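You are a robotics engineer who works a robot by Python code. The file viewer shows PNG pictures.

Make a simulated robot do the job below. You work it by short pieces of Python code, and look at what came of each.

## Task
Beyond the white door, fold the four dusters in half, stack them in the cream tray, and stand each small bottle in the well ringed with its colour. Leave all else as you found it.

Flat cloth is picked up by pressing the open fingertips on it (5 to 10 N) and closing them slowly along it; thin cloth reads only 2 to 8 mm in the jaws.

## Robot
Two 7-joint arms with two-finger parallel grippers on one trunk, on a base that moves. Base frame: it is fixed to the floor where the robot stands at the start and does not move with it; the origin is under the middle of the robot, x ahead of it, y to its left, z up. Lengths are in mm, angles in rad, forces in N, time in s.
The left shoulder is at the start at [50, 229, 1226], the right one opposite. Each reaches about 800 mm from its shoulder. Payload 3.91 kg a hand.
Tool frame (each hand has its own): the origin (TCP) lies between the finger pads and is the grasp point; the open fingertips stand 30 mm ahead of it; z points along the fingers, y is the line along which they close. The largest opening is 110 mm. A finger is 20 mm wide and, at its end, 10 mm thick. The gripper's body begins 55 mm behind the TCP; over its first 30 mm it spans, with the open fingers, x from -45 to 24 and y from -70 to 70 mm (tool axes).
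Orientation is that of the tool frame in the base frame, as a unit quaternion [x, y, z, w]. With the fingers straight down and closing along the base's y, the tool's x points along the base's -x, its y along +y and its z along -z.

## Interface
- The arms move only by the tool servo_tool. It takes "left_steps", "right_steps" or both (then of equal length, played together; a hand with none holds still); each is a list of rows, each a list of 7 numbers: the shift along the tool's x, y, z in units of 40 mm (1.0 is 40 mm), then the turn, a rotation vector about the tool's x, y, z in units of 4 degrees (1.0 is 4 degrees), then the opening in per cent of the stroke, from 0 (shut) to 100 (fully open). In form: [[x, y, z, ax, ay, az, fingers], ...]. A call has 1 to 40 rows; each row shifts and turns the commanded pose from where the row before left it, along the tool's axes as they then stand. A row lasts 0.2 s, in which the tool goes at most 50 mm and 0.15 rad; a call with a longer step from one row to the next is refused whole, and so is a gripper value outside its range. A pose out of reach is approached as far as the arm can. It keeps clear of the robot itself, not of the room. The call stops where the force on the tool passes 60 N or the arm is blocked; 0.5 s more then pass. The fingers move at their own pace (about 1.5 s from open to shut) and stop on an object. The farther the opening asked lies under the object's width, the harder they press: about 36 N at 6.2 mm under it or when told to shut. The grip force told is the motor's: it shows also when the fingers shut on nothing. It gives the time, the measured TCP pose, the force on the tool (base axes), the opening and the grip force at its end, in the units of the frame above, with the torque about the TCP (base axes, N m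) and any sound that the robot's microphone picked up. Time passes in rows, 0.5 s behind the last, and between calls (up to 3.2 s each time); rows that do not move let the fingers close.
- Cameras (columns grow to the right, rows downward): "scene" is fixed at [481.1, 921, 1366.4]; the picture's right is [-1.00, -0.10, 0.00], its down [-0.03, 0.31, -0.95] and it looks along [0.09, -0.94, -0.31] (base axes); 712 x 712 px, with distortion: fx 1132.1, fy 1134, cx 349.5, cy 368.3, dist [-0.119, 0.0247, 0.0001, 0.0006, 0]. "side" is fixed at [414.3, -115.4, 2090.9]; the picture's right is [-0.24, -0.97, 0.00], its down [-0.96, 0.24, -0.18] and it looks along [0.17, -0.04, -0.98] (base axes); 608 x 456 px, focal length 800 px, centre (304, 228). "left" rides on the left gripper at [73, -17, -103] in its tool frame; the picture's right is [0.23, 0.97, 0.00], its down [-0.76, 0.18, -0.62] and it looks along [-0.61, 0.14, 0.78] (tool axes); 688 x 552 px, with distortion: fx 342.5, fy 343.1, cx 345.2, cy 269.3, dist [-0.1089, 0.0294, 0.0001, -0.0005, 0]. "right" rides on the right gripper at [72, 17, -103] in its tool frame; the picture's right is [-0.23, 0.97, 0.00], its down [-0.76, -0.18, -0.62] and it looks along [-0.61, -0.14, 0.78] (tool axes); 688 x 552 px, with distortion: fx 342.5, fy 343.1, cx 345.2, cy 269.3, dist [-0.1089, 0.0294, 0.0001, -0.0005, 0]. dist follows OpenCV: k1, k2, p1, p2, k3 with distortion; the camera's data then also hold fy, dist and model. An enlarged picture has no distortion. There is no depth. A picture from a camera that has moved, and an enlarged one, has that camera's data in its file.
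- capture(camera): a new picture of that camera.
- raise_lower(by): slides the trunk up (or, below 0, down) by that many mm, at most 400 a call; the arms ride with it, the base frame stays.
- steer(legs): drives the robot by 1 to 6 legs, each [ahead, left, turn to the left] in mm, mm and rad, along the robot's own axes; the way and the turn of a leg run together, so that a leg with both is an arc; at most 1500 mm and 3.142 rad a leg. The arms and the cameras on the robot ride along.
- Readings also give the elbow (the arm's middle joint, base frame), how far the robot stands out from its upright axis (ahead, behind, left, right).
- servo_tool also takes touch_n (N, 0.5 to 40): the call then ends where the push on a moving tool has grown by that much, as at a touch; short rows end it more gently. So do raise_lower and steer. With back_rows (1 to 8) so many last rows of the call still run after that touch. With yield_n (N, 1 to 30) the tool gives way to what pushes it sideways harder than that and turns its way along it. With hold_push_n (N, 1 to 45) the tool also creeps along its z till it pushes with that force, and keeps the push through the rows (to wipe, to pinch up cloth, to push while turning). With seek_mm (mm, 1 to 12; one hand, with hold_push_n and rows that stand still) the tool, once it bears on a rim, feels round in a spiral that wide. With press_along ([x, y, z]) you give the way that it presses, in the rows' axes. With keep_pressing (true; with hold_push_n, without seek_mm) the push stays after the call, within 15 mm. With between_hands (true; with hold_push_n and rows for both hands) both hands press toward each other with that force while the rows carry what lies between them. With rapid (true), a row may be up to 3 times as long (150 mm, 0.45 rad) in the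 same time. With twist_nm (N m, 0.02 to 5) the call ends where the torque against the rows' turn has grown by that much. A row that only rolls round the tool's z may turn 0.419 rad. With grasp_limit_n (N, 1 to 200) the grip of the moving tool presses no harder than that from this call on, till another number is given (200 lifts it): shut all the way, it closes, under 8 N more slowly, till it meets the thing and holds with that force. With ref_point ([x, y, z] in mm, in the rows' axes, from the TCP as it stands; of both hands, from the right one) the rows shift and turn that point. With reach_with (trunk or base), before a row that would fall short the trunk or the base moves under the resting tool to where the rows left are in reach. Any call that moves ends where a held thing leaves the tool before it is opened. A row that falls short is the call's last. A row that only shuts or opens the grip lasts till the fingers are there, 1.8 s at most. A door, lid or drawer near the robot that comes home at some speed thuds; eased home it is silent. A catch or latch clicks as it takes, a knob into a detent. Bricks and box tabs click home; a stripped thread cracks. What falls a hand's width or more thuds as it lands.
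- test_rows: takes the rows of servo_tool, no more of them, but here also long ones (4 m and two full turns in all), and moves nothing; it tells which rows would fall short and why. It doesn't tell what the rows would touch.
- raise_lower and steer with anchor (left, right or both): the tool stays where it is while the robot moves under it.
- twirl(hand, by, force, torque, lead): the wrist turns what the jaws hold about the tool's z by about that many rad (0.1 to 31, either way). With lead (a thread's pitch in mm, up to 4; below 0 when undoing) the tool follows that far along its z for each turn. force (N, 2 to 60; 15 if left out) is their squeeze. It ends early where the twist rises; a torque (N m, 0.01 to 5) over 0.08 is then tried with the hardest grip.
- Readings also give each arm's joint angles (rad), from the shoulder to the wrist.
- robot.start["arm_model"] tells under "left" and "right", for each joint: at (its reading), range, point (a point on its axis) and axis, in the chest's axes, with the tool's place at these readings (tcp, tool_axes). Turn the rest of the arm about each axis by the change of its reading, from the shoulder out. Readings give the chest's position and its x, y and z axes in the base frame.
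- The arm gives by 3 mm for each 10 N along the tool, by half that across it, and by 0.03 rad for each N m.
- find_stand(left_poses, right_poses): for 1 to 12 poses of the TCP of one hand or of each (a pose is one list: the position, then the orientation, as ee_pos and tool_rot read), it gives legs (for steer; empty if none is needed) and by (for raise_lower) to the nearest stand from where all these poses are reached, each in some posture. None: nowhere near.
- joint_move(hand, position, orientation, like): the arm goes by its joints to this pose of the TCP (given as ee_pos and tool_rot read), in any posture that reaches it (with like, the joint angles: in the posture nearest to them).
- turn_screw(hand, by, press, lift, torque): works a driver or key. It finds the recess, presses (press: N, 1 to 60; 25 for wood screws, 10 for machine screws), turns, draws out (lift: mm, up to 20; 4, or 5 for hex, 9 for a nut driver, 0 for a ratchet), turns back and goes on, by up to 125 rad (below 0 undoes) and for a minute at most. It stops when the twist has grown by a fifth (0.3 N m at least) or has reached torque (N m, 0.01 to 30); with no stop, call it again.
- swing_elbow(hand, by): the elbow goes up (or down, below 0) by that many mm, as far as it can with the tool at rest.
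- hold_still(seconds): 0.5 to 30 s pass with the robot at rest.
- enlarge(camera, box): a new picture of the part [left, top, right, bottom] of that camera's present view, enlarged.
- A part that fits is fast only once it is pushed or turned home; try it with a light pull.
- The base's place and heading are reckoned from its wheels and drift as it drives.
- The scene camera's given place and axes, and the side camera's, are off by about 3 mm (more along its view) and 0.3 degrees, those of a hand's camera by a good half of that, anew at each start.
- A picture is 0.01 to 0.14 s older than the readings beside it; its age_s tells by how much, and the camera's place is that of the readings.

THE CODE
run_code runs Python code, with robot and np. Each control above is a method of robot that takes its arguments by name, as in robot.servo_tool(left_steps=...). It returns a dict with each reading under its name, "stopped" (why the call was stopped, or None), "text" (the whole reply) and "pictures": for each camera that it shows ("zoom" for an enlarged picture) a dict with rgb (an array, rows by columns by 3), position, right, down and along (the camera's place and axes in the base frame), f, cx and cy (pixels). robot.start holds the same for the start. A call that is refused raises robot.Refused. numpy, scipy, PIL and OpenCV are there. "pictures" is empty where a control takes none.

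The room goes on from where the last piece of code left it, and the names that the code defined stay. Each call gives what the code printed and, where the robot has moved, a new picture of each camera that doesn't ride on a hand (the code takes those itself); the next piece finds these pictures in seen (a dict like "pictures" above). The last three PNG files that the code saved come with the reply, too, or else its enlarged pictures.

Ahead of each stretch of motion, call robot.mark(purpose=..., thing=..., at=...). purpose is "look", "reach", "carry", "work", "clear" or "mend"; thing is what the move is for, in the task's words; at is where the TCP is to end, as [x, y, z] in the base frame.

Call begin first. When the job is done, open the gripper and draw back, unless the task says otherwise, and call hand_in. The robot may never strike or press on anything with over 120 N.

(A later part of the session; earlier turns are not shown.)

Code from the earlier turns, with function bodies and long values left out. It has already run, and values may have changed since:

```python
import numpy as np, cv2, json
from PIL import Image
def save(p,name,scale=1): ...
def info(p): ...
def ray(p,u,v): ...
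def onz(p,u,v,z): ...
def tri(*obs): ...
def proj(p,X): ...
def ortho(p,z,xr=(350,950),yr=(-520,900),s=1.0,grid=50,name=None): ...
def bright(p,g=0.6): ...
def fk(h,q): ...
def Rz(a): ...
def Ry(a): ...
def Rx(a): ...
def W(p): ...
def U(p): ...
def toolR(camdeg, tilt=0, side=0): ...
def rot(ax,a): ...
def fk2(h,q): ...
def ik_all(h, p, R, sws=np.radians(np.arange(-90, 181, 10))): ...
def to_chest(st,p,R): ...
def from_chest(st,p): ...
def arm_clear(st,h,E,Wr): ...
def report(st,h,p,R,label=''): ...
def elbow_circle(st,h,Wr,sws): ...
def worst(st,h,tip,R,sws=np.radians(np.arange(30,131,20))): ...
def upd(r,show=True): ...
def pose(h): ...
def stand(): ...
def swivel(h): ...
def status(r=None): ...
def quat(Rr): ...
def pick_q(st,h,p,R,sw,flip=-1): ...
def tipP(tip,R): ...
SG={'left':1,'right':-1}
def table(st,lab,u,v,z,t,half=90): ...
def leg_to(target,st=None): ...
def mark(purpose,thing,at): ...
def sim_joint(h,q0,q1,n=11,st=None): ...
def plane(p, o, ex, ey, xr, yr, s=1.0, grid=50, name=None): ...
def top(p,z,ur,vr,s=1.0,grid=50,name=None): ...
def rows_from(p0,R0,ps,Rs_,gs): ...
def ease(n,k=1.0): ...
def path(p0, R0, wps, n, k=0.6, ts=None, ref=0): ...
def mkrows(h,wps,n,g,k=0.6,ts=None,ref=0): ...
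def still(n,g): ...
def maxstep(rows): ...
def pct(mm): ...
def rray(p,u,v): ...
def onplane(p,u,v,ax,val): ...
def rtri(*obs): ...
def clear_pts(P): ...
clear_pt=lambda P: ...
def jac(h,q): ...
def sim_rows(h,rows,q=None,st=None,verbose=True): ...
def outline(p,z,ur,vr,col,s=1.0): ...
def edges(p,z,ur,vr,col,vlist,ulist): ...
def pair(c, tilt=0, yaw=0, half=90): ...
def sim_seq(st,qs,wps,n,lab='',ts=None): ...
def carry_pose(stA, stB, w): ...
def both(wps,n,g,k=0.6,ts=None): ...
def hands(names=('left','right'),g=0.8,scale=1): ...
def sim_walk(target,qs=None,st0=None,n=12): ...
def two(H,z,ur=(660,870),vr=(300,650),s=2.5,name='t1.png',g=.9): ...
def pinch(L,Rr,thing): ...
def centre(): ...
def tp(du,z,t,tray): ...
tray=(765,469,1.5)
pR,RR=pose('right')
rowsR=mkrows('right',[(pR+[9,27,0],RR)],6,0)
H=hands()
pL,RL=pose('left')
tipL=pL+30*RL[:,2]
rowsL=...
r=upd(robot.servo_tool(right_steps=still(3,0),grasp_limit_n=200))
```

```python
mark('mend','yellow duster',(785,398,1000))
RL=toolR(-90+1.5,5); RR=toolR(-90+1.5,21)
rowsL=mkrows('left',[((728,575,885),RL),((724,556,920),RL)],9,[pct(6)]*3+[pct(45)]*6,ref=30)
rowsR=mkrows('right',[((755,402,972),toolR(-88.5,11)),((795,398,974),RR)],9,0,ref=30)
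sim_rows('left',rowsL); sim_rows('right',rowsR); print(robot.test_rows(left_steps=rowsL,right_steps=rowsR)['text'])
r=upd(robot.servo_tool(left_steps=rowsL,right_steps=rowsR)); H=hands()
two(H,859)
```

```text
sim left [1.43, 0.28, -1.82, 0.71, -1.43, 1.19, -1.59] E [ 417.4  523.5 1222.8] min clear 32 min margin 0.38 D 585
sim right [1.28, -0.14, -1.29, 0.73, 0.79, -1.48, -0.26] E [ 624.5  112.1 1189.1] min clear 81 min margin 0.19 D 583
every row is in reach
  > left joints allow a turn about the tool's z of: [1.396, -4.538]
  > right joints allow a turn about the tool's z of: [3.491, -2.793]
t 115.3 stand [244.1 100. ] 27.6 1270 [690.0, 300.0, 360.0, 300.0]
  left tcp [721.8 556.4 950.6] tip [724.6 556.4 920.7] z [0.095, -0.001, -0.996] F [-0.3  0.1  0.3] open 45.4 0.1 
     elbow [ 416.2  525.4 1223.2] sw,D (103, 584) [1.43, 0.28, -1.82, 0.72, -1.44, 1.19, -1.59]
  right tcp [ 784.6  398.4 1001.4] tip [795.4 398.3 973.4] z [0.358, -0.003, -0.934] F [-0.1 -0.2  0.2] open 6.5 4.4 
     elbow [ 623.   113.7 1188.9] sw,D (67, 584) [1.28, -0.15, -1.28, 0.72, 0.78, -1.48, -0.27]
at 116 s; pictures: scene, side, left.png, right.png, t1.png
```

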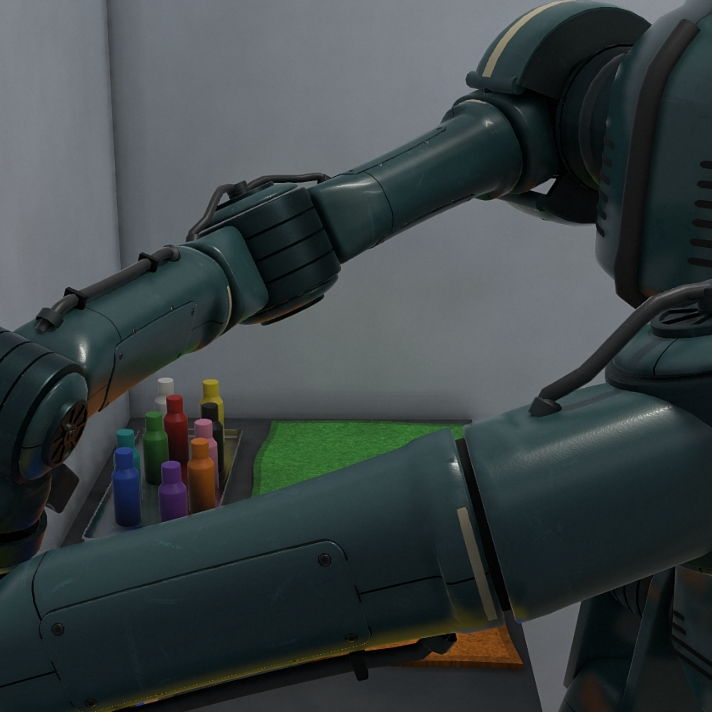

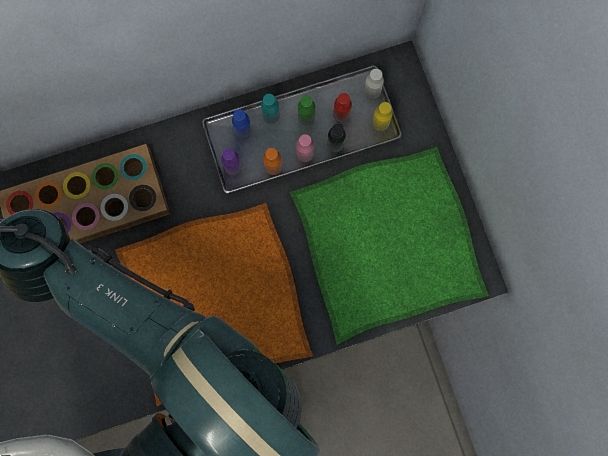

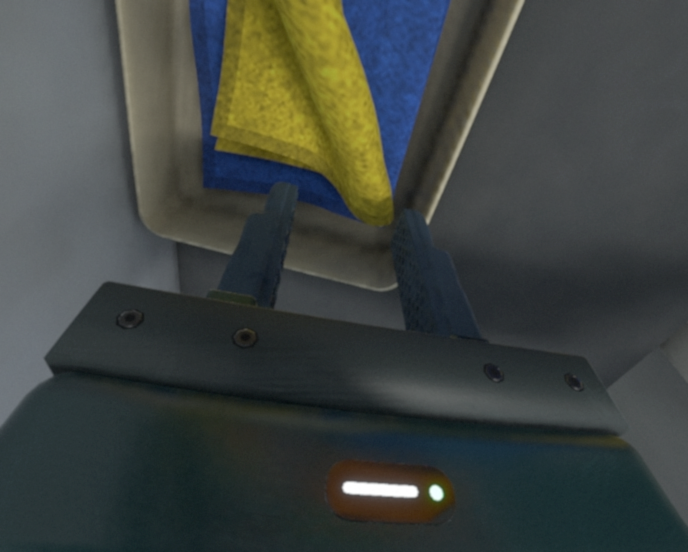

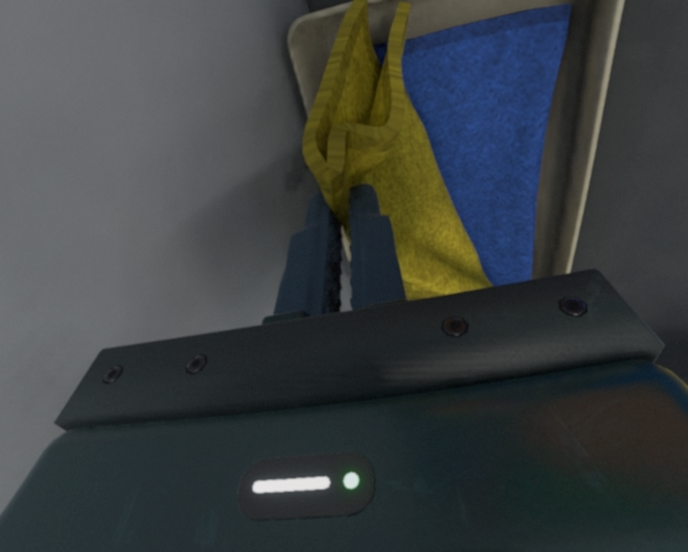

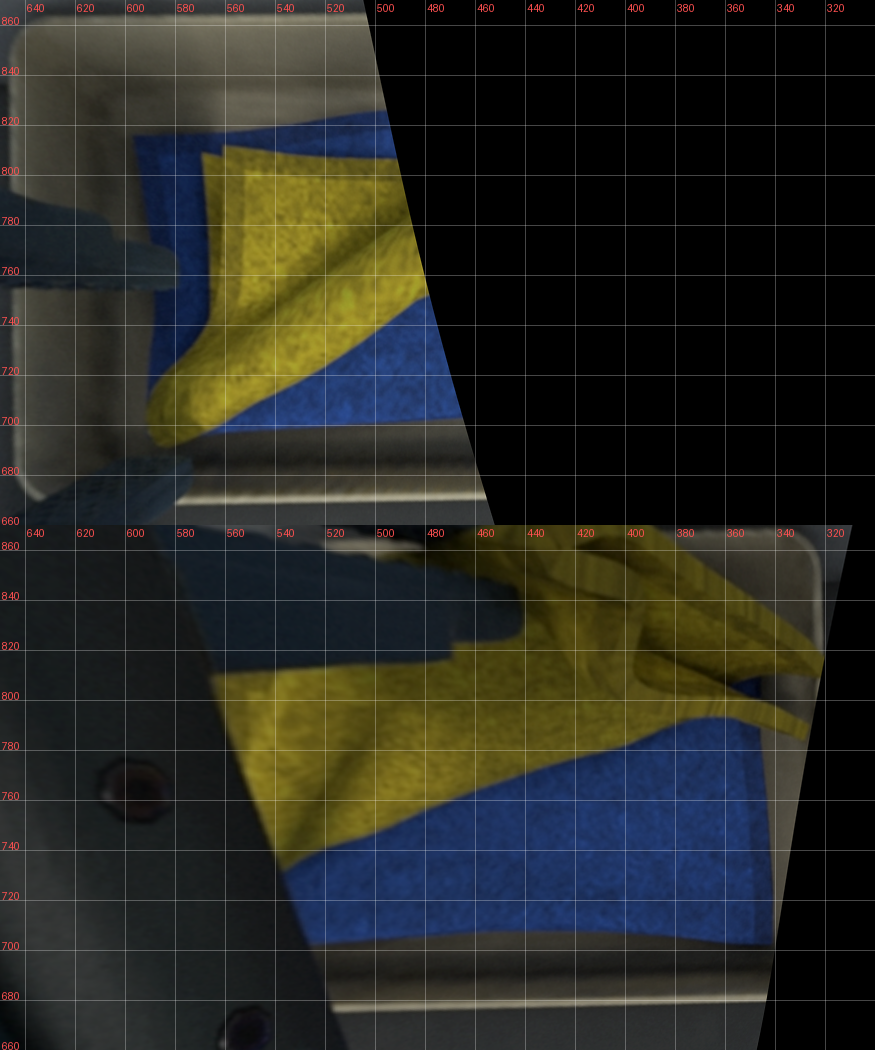

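```python
zA=robot.enlarge(camera='left',box=[230,60,450,260])['pictures']['zoom']; save(bright(zA,.9),'za.png')
mark('mend','yellow duster',(724,545,915))
rowsL=mkrows('left',[((728,538,925),toolR(-90+10,3))],4,pct(45),ref=30)
sim_rows('left',rowsL); print(robot.test_rows(left_steps=rowsL)['text'])
r=upd(robot.servo_tool(left_steps=rowsL))
H=hands(('left',))
zB=robot.enlarge(camera='left',box=[230,90,450,290])['pictures']['zoom']; save(bright(zB,.9),'zb.png')
```

```text
sim left [1.44, 0.23, -1.83, 0.69, -1.43, 1.24, -1.42] E [ 427.5  511.4 1224.6] min clear 33 min margin 0.63 D 587
every row is in reach
  > left joints allow a turn about the tool's z of: [1.571, -4.363]
t 117.1 stand [244.1 100. ] 27.6 1270 [690.0, 300.0, 350.0, 300.0]
  left tcp [726.5 537.8 954.9] tip [727.9 537.7 924.9] z [0.048, -0.003, -0.999] F [0.1 0.8 0.1] open 45.4 0.0 
     elbow [ 429.2  510.3 1224. ] sw,D (103, 589) [1.44, 0.22, -1.82, 0.68, -1.43, 1.24, -1.43]
  right tcp [ 784.5  398.4 1001.4] tip [795.2 398.3 973.4] z [0.356, -0.001, -0.934] F [-0.3 -0.8  0.6] open 6.5 4.0 
     elbow [ 622.9  112.5 1187.9] sw,D (66, 584) [1.28, -0.15, -1.28, 0.73, 0.78, -1.48, -0.27]
at 117 s; pictures: scene, side, za.png, left.png, zb.png
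```

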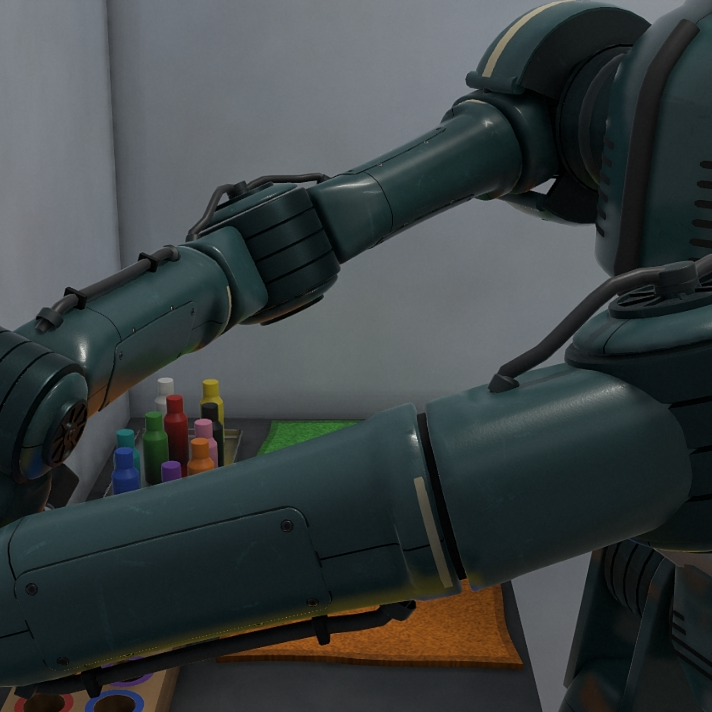

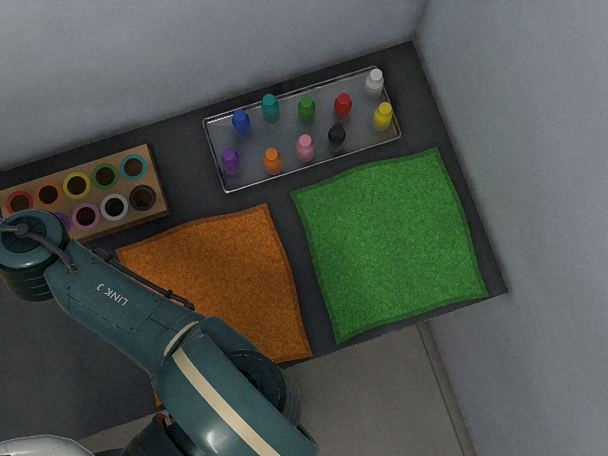

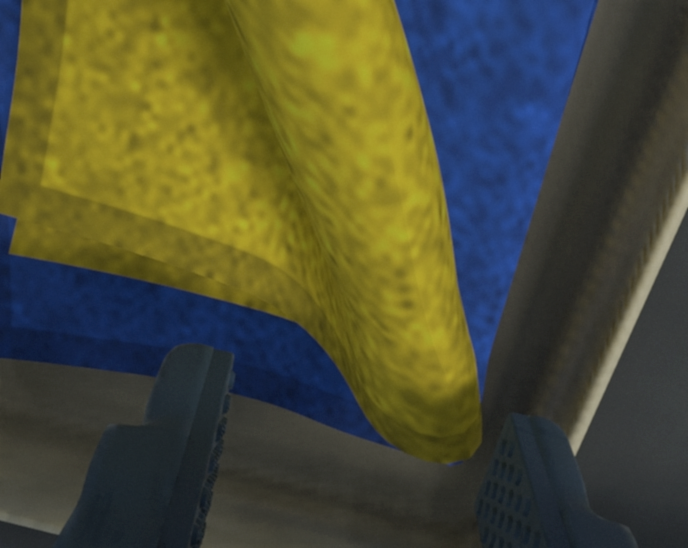

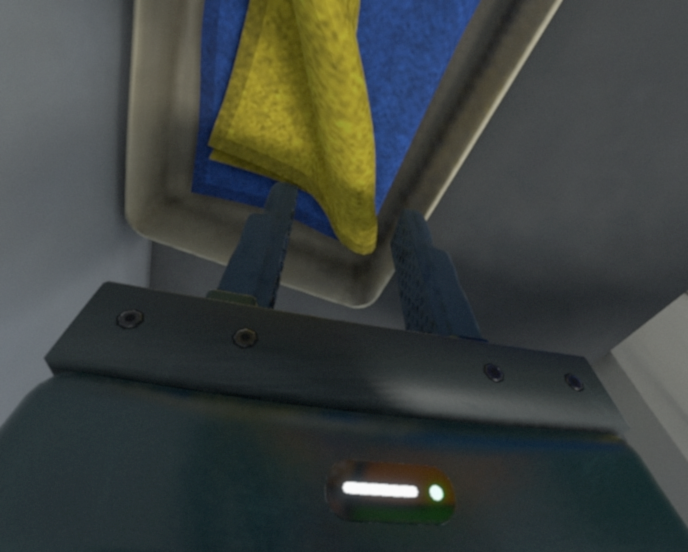

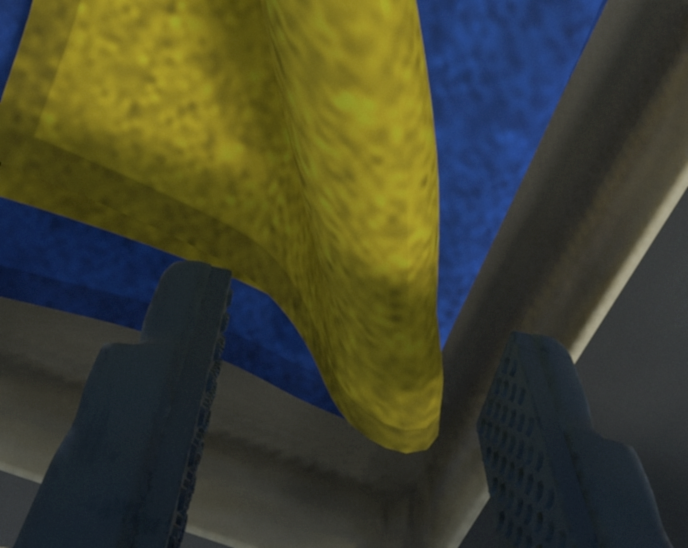

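```python
def sweep(pA,pB,zs,ur,vr,s=2.0,win=17):
    best=None
    sc=[]
    for z in zs:
        A=cv2.cvtColor(np.array(top(pA,z,ur,vr,s,grid=0)),cv2.COLOR_RGB2GRAY).astype('f4'); B=cv2.cvtColor(np.array(top(pB,z,ur,vr,s,grid=0)),cv2.COLOR_RGB2GRAY).astype('f4')
        ok=cv2.erode(((A>3)&(B>3)).astype('uint8'),np.ones((win,win)))
        A=cv2.GaussianBlur(A,(0,0),0.8)-cv2.GaussianBlur(A,(0,0),4);B=cv2.GaussianBlur(B,(0,0),0.8)-cv2.GaussianBlur(B,(0,0),4)
        f=lambda x:cv2.boxFilter(x,-1,(win,win)); sc.append(ok*f(A*B)/np.sqrt(f(A*A)*f(B*B)+1e-6))
    sc=np.array(sc); return np.array(zs)[sc.argmax(0)],sc.max(0)
ur=(690,800);vr=(490,590)
Z,C=sweep(zA,zB,np.arange(835,950,1.5),ur,vr)
print('v:  ',list(range(580,495,-10)))
for u in range(790,690,-6):
    print(u,[int(Z[int((ur[1]-u)*2),int((vr[1]-v)*2)]) if C[int((ur[1]-u)*2),int((vr[1]-v)*2)]>0.6 else '  -' for v in range(580,495,-10)])
print(rtri((zA,445,462),(zB,410,452)))
```

```text
v:   [580, 570, 560, 550, 540, 530, 520, 510, 500]
790 [857, 859, 866, 865, 866, 866, '  -', '  -', '  -']
784 [856, 859, 865, 865, 865, 865, '  -', '  -', '  -']
778 [856, 857, 928, 865, 865, 865, 866, '  -', '  -']
772 [920, 859, 943, 866, 865, 863, 863, '  -', '  -']
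766 [922, 856, 863, 865, 865, 865, 865, '  -', '  -']
760 [839, 860, 862, 865, 866, 863, '  -', '  -', '  -']
754 [838, 860, 860, 866, 866, 868, '  -', 856, '  -']
748 ['  -', 857, 865, 868, 868, '  -', 913, 836, '  -']
742 [857, 860, 866, 874, '  -', 904, 914, 922, '  -']
736 [857, 868, 886, 904, 902, 910, 919, 923, 922]
730 [886, 868, 886, 946, '  -', 914, 920, 919, 922]
724 [887, 886, 902, 946, 911, 916, 911, 914, 922]
718 ['  -', 887, 940, '  -', 911, 901, 908, 905, '  -']
712 ['  -', 886, 902, '  -', '  -', 899, '  -', 859, '  -']
706 ['  -', '  -', 902, '  -', 910, 859, 859, 859, 859]
700 ['  -', 899, 901, 901, 860, 860, 859, 857, '  -']
694 ['  -', '  -', 856, 857, 853, 848, 851, 850, 850]
(array([706.4, 562.2, 911.1]), [0.6, 0.6])
at 117 s; pictures: none, as the robot has not moved
```

```python
RL=toolR(-90+14,3)
rowsL=mkrows('left',[((722,537,912),RL),((722,537,893),RL)],5,pct(50),ref=30)
sim_rows('left',rowsL); t=robot.test_rows(left_steps=rowsL)['text']; print(t)
r=upd(robot.servo_tool(left_steps=rowsL),False); Hb=hands(('left',)); save(bright(Hb['left'],.8),'a.png')
if not r['stopped']:
    r=upd(robot.servo_tool(left_steps=[[0,0,0,0,0,0,g] for g in (30,15,0,0)])); H=hands()
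```

```text
sim left [1.38, 0.22, -1.84, 0.66, -1.44, 1.19, -1.36] E [ 426.3  508.2 1208.1] min clear 41 min margin 0.62 D 589
every row is in reach
  > left joints allow a turn about the tool's z of: [1.571, -4.363]
t 120.7 stand [244. 100.] 27.6 1270 [680.0, 300.0, 340.0, 300.0]
  left tcp [720.6 537.  923.1] tip [722.  537.1 893.1] z [0.045, 0.001, -0.999] F [-0.  -0.1  0.3] open 4.7 35.9 
     elbow [ 428.   506.4 1208. ] sw,D (103, 591) [1.38, 0.21, -1.83, 0.65, -1.44, 1.19, -1.36]
  right tcp [ 784.6  398.4 1001.4] tip [795.4 398.3 973.4] z [0.357, -0.002, -0.934] F [0.  0.3 0.7] open 6.5 3.3 
     elbow [ 623.1  113.5 1187.9] sw,D (66, 584) [1.28, -0.15, -1.28, 0.72, 0.78, -1.48, -0.27]
at 121 s; pictures: scene, side, a.png, left.png, right.png
```

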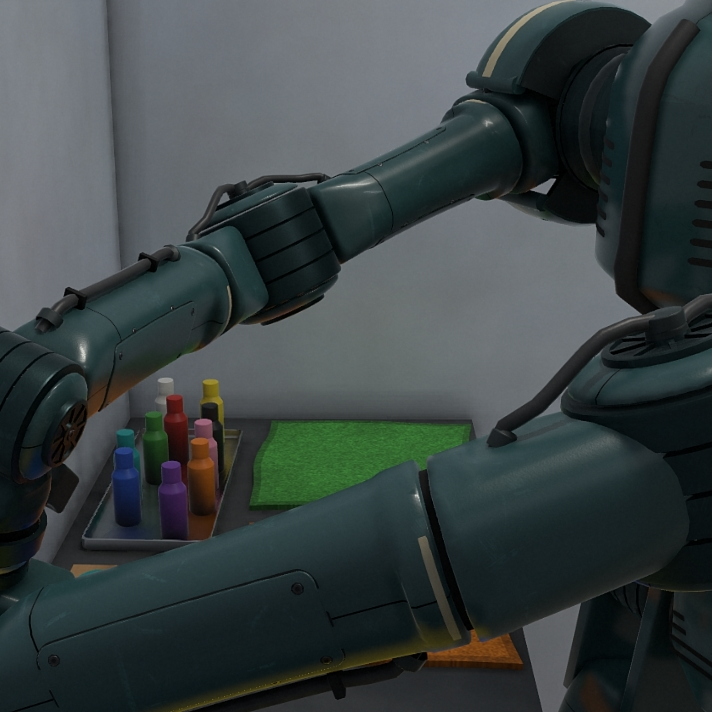

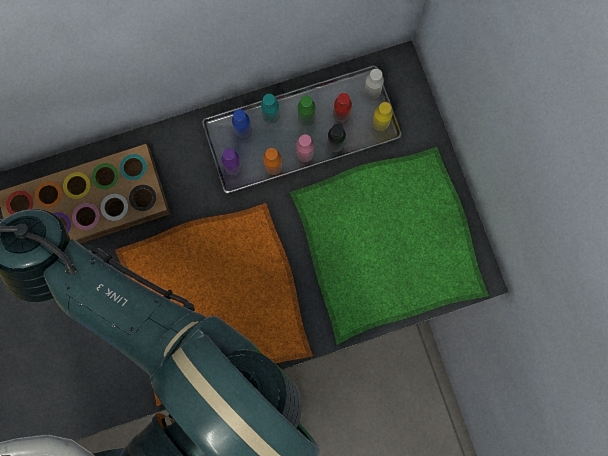

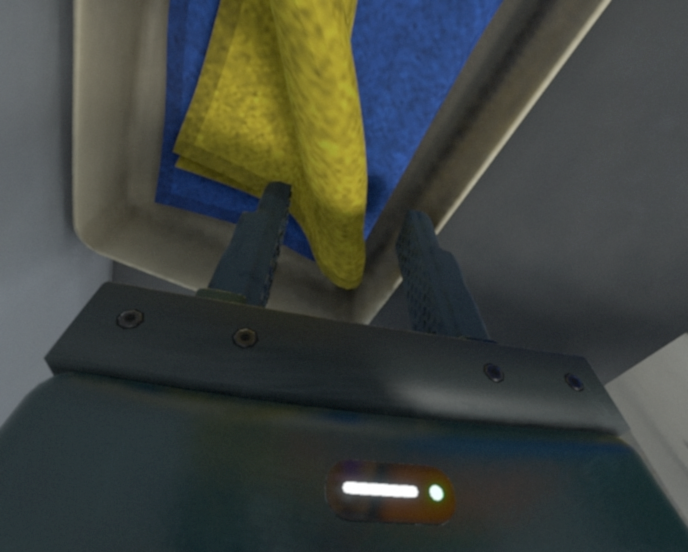

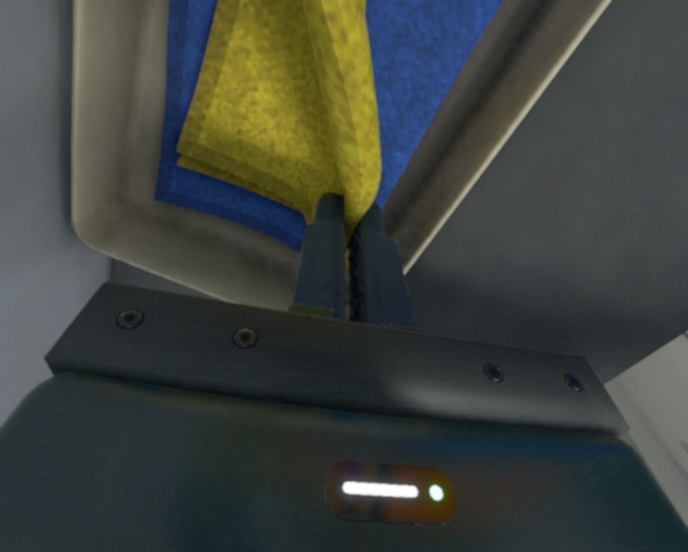

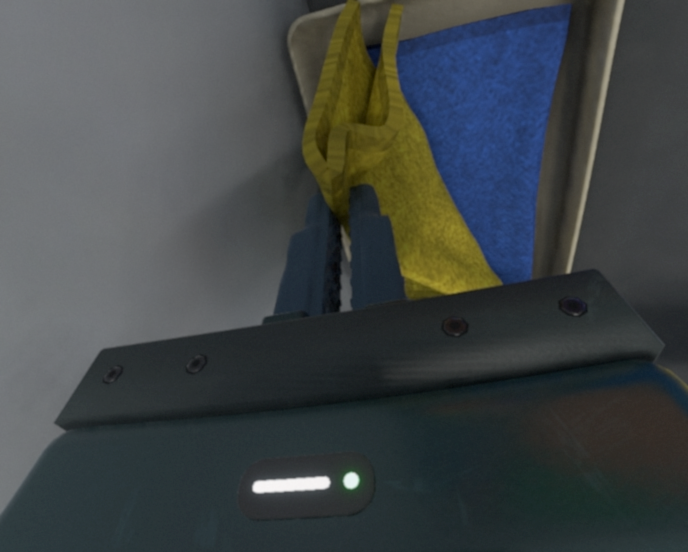

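```python
half=88.5
mark('mend','yellow duster',(785,558,1020))
rows=both([tp(28,992,20,tray)],9,0,k=0.7)
for h in('left','right'): sim_rows(h,rows[h+'_steps'])
r=upd(robot.servo_tool(**rows)); H=hands()
two(H,880)
```

```text
sim left [1.51, 0.28, -1.75, 0.73, -1.46, 1.05, -1.58] E [ 419.3  525.9 1248.6] min clear 30 min margin 0.62 D 583
sim right [1.28, -0.05, -1.26, 0.9, 0.8, -1.55, -0.24] E [ 641.6   89.  1187.9] min clear 80 min margin 0.26 D 567
  > left joints allow a turn about the tool's z of: [1.396, -4.538]
  > right joints allow a turn about the tool's z of: [3.665, -2.793]
t 123.1 stand [244.1 100. ] 27.4 1271 [730.0, 300.0, 360.0, 300.0]
  left tcp [ 779.8  556.4 1020.5] tip [790.2 556.7 992.4] z [0.347, 0.013, -0.938] F [-0.3 -1.2 -0.1] open 4.7 35.9 
     elbow [ 418.6  527.3 1249. ] sw,D (99, 582) [1.51, 0.29, -1.75, 0.75, -1.47, 1.04, -1.56]
  right tcp [ 785.3  380.6 1019.9] tip [795.5 380.8 991.7] z [0.339, 0.006, -0.941] F [-0.   1.1  0.5] open 6.5 4.2 
     elbow [ 642.1   89.  1191.9] sw,D (68, 568) [1.29, -0.05, -1.28, 0.89, 0.83, -1.54, -0.23]
at 124 s; pictures: scene, side, left.png, right.png, t1.png
```

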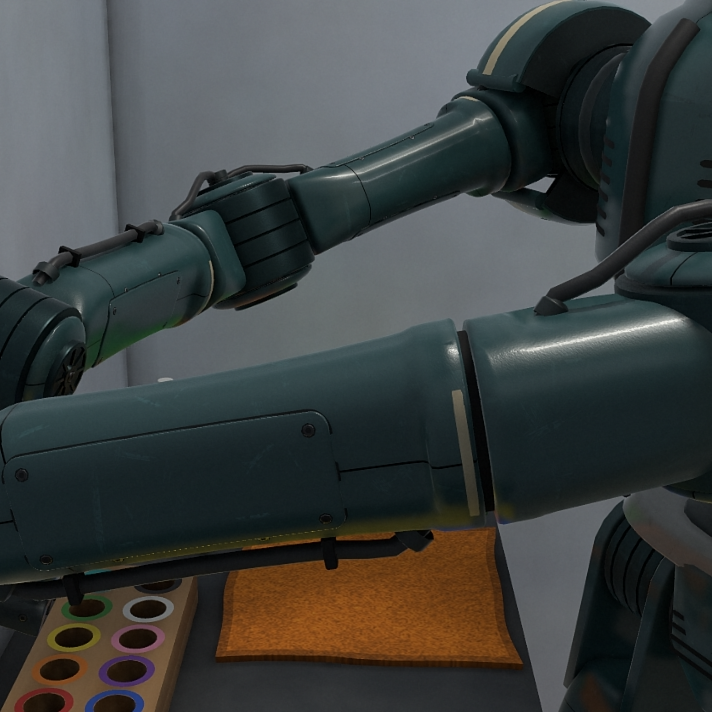

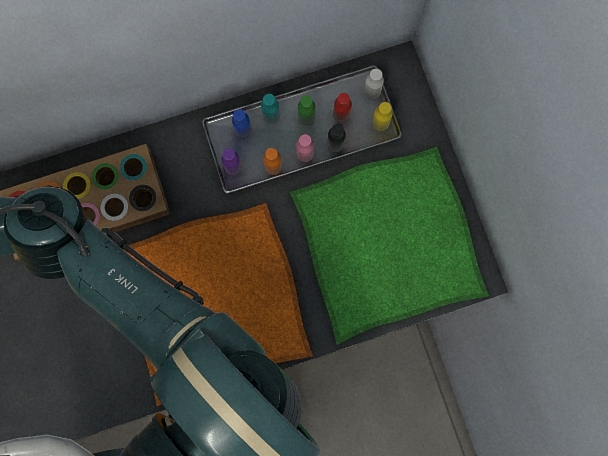

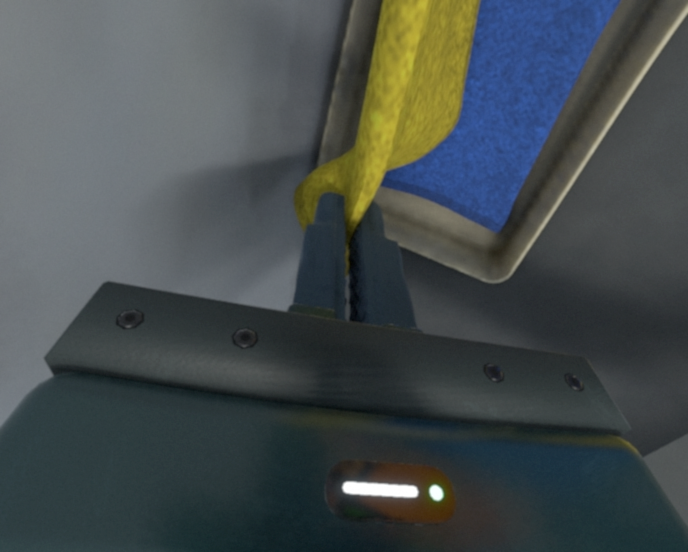

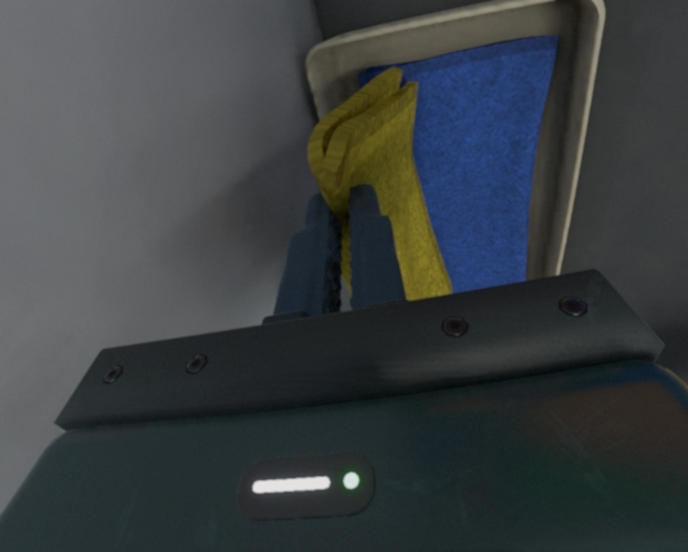

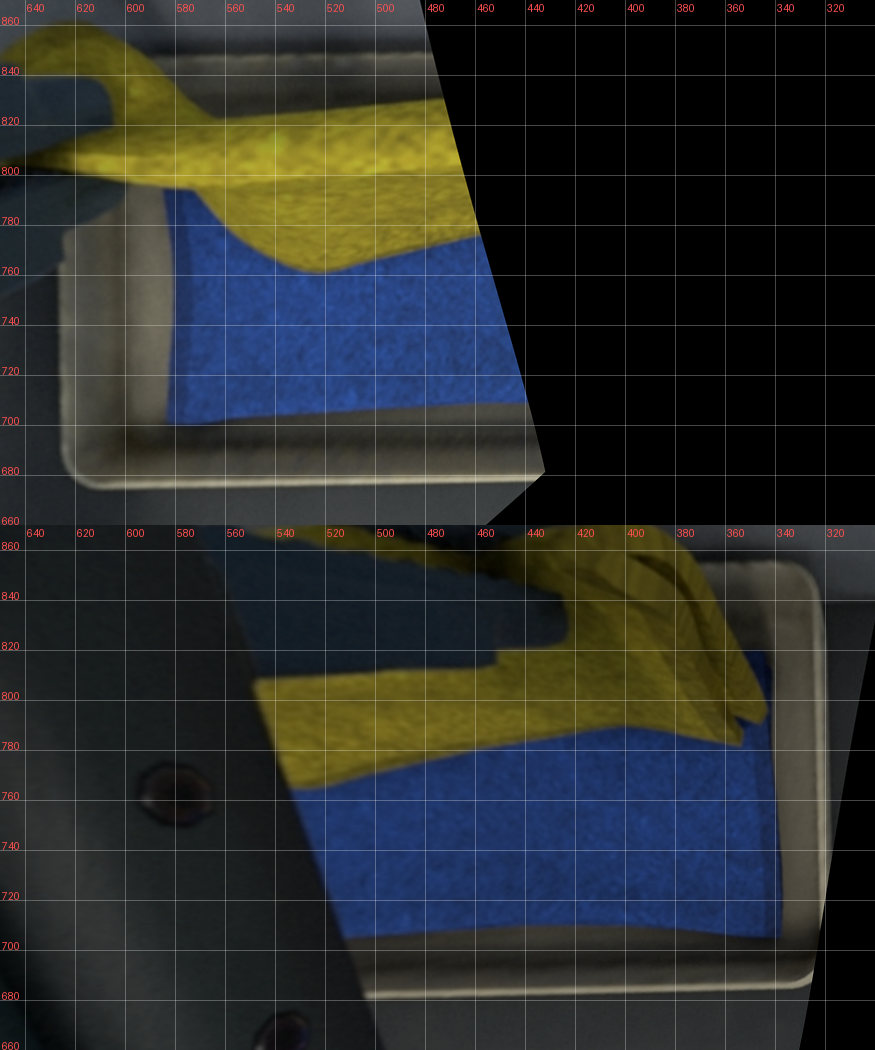

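```python
SIDE={'left':0,'right':0}
def pair(c,tilt=0,yaw=0,half=90):
    Y=Rz(np.radians(yaw))
    return {h:(np.array(c,float)+Y@[0,SG[h]*half,0],Y@Ry(-np.radians(tilt))@toolR(-90,0,SIDE[h])) for h in('left','right')}
SIDE={'left':18,'right':13}; half=89.5
rows=both([tp(40,986,22,tray)],5,0,k=0.7)
for h in('left','right'): sim_rows(h,rows[h+'_steps'])
t=robot.test_rows(**rows)['text']; print(t)
if 'every row' in t:
    r=upd(robot.servo_tool(**rows)); H=hands(); two(H,875)
```

```text
sim left [1.56, 0.19, -1.95, 0.83, -1.75, 1.0, -1.17] E [ 437.2  504.4 1260.2] min clear 31 min margin 0.59 D 574
sim right [1.21, 0.13, -1.24, 1.15, 0.8, -1.36, -0.21] E [ 663.3   34.3 1166.6] min clear 71 min margin 0.38 D 534
every row is in reach
  > left joints allow a turn about the tool's z of: [1.745, -4.189]
  > right joints allow a turn about the tool's z of: [3.84, -2.967]
t 125.0 stand [244. 100.] 27.6 1271 [720.0, 300.0, 340.0, 320.0]
  left tcp [ 791.7  549.1 1012.8] tip [802.3 558.6 986.4] z [0.353, 0.316, -0.881] F [-0.6 -0.5  0. ] open 4.7 36.1 
     elbow [ 435.   507.  1259.9] sw,D (110, 573) [1.56, 0.2, -1.94, 0.84, -1.76, 0.99, -1.17]
  right tcp [ 796.4  372.2 1013.7] tip [807.2 379.4 986.7] z [0.361, 0.24, -0.901] F [-0.2  0.3  0.8] open 6.5 3.9 
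     elbow [ 662.8   33.1 1166. ] sw,D (65, 532) [1.2, 0.14, -1.24, 1.15, 0.79, -1.36, -0.21]
at 126 s; pictures: scene, side, left.png, right.png, t1.png
```

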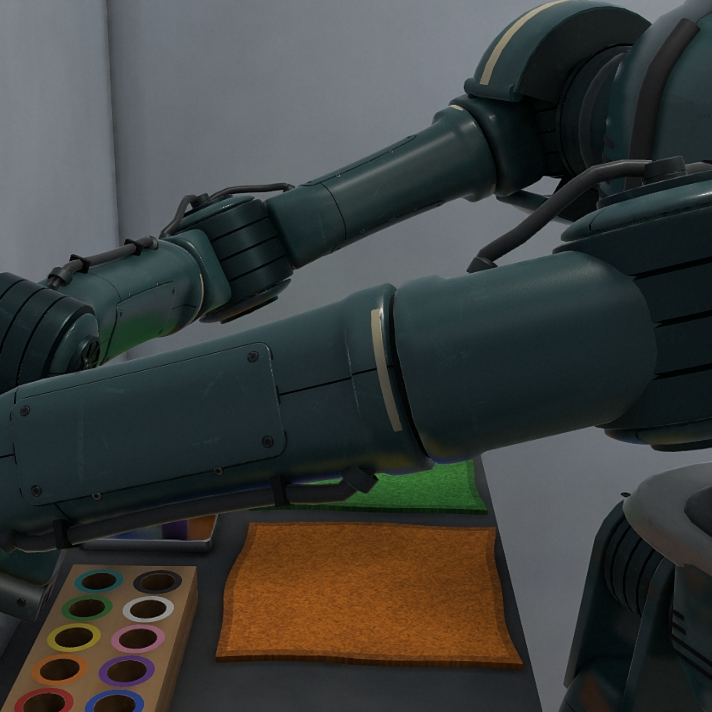

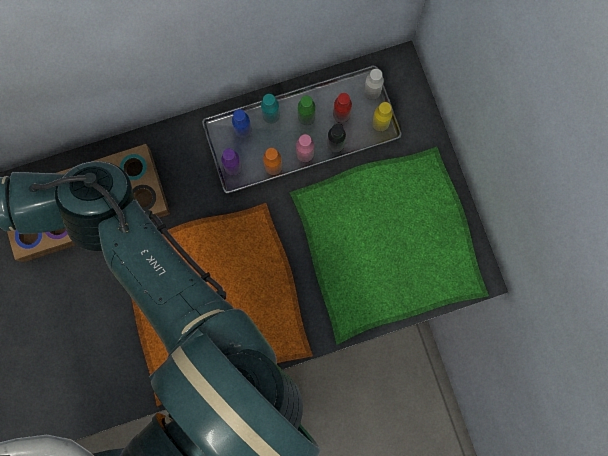

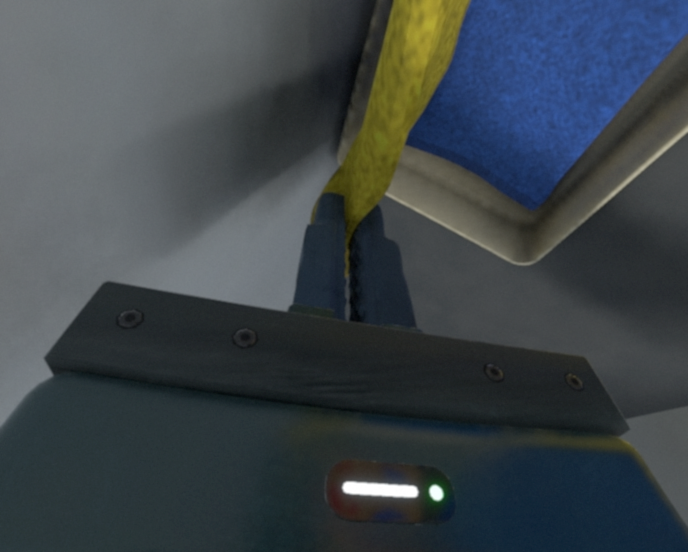

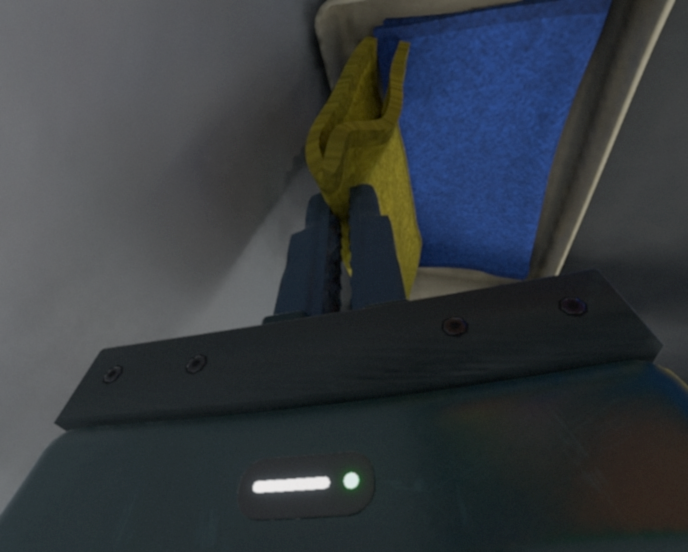

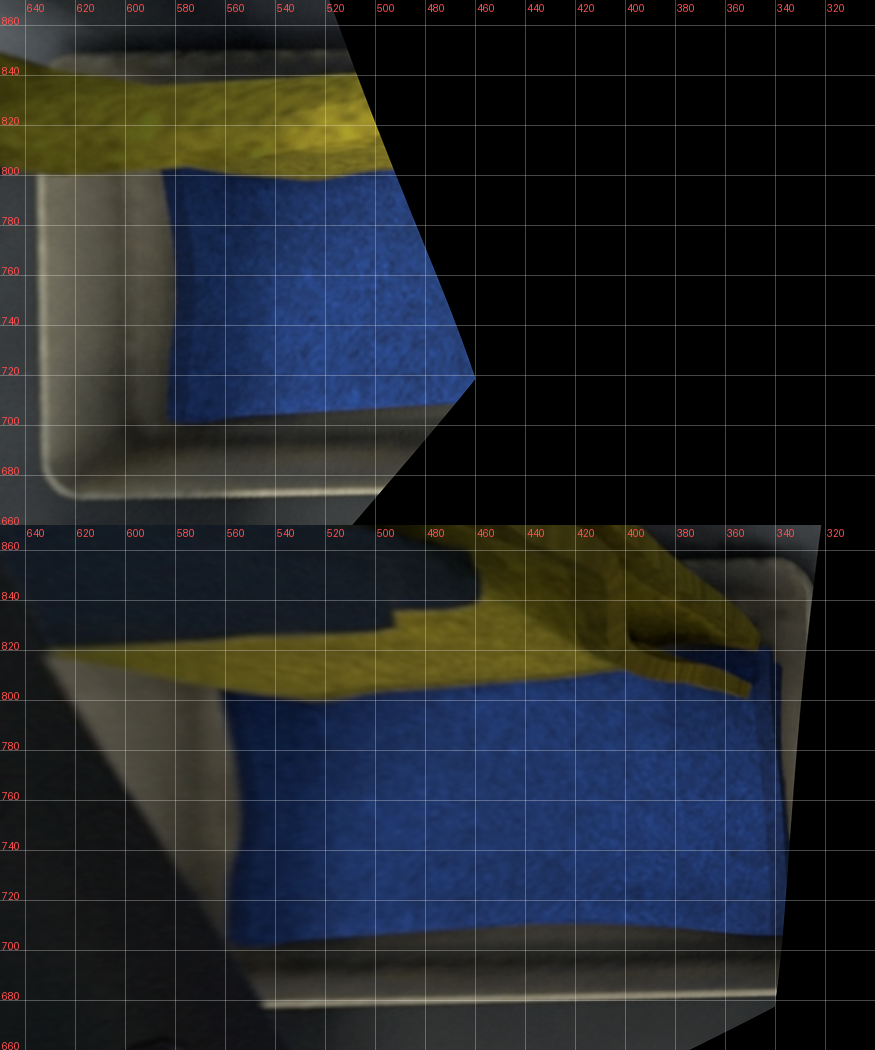

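```python
mark('carry','yellow duster',(716,558,895))
rows=both([tp(57,980,30,tray)],4,0,k=0.8); r=upd(robot.servo_tool(**rows),False)
rows=both([tp(57,967,30,tray),tp(44,961,25,tray),tp(22,952,18,tray),tp(-7,931,12,tray)],11,0,k=0.4)
sim_rows('left',rows['left_steps'])
r=upd(robot.servo_tool(**rows)); H=hands()
Image.fromarray(np.hstack([bright(H[h],.8)['rgb'][:340] for h in('left','right')])).save('b.png')
zz=robot.enlarge(camera='right',box=[200,20,420,220])['pictures']['zoom']; save(bright(zz,.7),'zz.png')
two(H,857)
```

```text
sim left [1.49, 0.21, -1.98, 0.85, -1.73, 1.08, -1.21] E [ 431.9  508.5 1239.4] min clear 50 min margin 0.59 D 572
  > left joints allow a turn about the tool's z of: [1.745, -4.189]
  > right joints allow a turn about the tool's z of: [3.665, -2.967]
t 129.7 stand [244. 100.] 27.6 1271 [700.0, 300.0, 350.0, 320.0]
  left tcp [750.7 549.3 958.9] tip [756.4 558.7 931. ] z [0.189, 0.315, -0.93] F [-0.3  0.  -0.1] open 4.7 35.3 
     elbow [ 433.   507.8 1237.9] sw,D (110, 573) [1.49, 0.21, -1.97, 0.85, -1.74, 1.09, -1.21]
  right tcp [754.  373.1 959.3] tip [759.9 380.  930.7] z [0.195, 0.228, -0.954] F [0.3 0.6 0.4] open 6.5 3.8 
     elbow [ 650.1   37.2 1140. ] sw,D (63, 537) [1.12, 0.11, -1.24, 1.12, 0.88, -1.35, -0.2]
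at 130 s; pictures: scene, side, b.png, zz.png, t1.png
```

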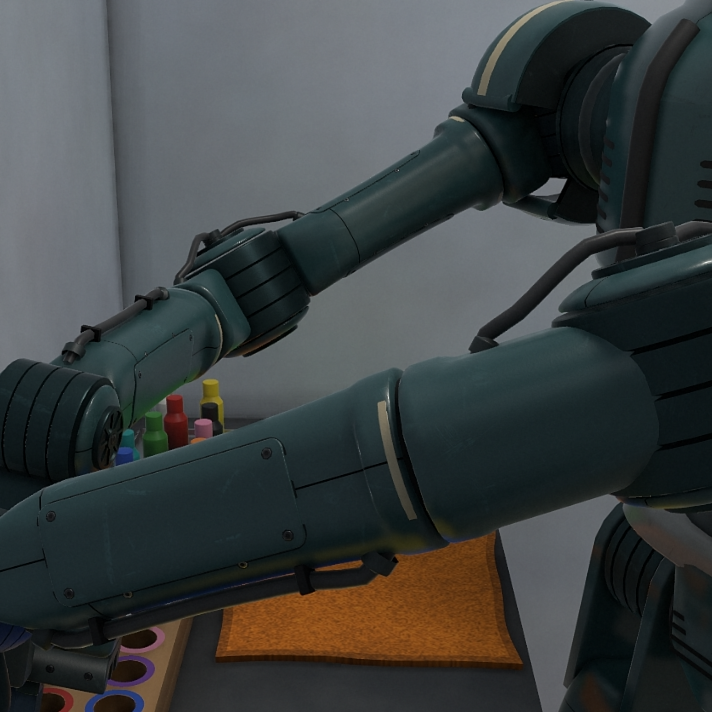

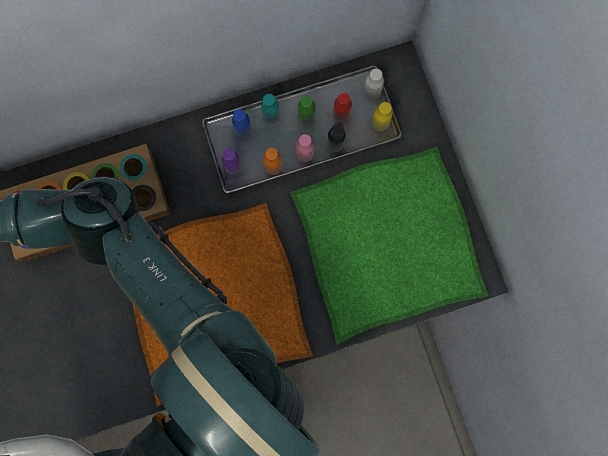

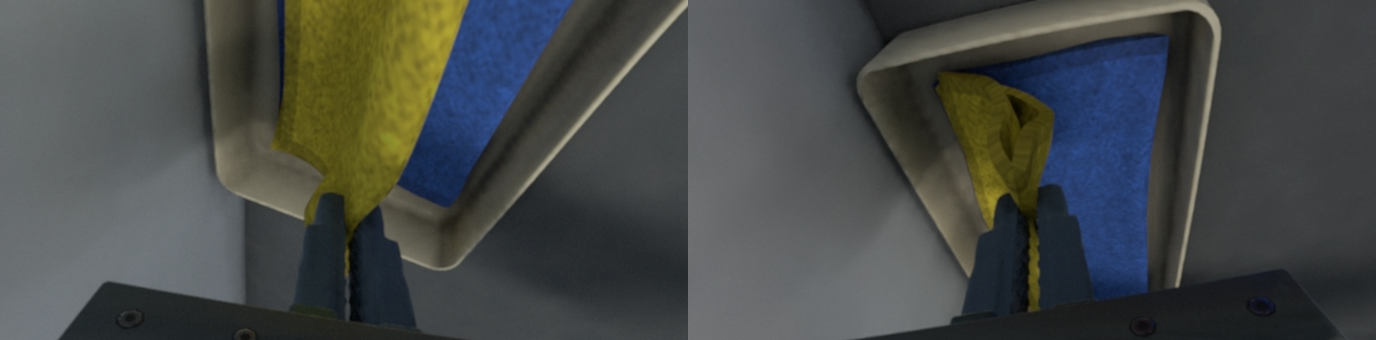

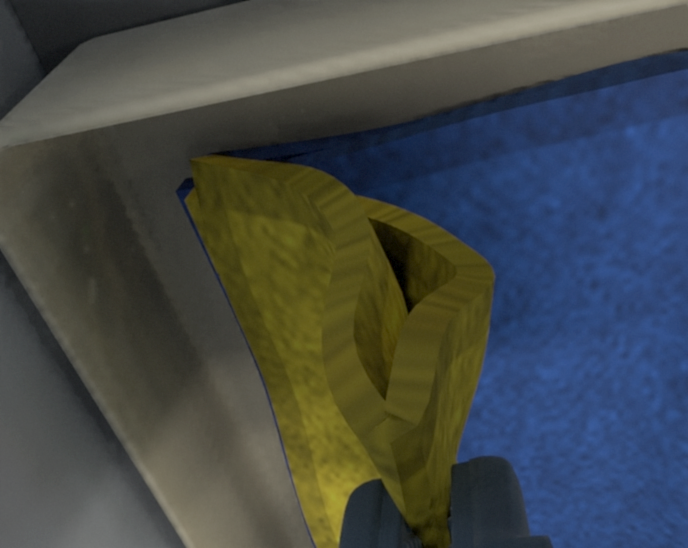

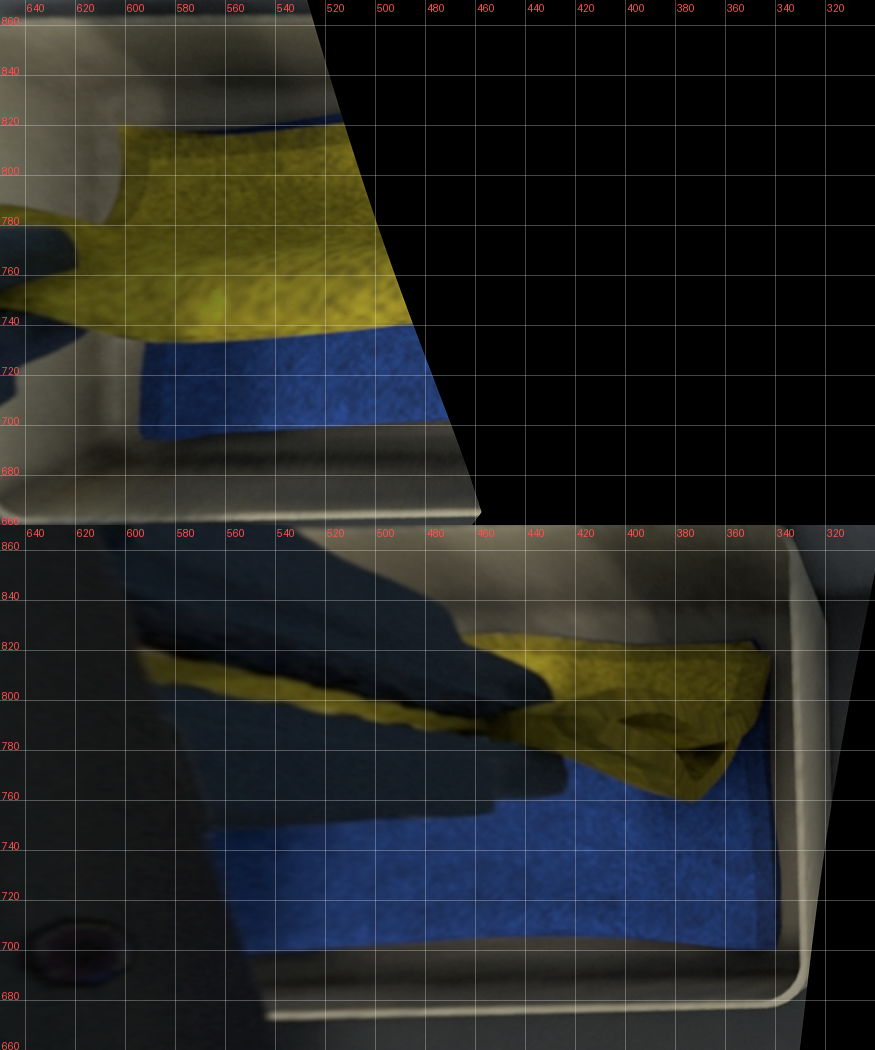

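```python
SIDE={'left':15,'right':9}; w1=tp(-30,899,9,tray)
SIDE={'left':11,'right':4}; w2=tp(-50,867,7,tray)
rows=both([w1,w2],8,0,k=0.4); sim_rows('left',rows['left_steps'])
r=upd(robot.servo_tool(**rows),False); Ha=hands()
mark('clear','yellow duster',(720,558,925))
rows=both([tp(-44,868,6,tray)],3,[pct(14),pct(24),pct(32)],k=0)
rows={k:v+still(1,pct(32)) for k,v in rows.items()}
r=upd(robot.servo_tool(**rows),False); Hb=hands()
rows=both([tp(-44,897,5,tray)],4,pct(32))
r=upd(robot.servo_tool(**rows)); H=hands()
Image.fromarray(np.vstack([np.hstack([bright(X[h],.8)['rgb'][:330] for h in('left','right')]) for X in(Ha,Hb,H)])).save('b.png')
two(H,859)
```

```text
sim left [1.38, 0.28, -1.95, 0.86, -1.66, 1.04, -1.32] E [ 413.9  523.3 1207.3] min clear 28 min margin 0.59 D 571
  > left joints allow a turn about the tool's z of: [1.571, -4.363]
  > right joints allow a turn about the tool's z of: [3.491, -2.793]
t 134.1 stand [244.1  99.9] 27.4 1271 [680.0, 300.0, 360.0, 300.0]
  left tcp [715.7 553.1 926.6] tip [718.1 558.7 897.2] z [0.079, 0.188, -0.979] F [-0.2  0.  -0.1] open 31.9 0.0 
     elbow [ 420.9  520.  1219.9] sw,D (107, 574) [1.43, 0.26, -1.92, 0.83, -1.62, 1.14, -1.37]
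  right tcp [721.3 377.8 926.8] tip [724.  379.7 897. ] z [0.089, 0.066, -0.994] F [0.  0.2 0.2] open 32.4 0.1 
     elbow [ 626.9   75.1 1137.1] sw,D (61, 564) [1.1, -0.04, -1.25, 0.92, 0.92, -1.45, -0.23]
at 134 s; pictures: scene, side, right.png, b.png, t1.png
```

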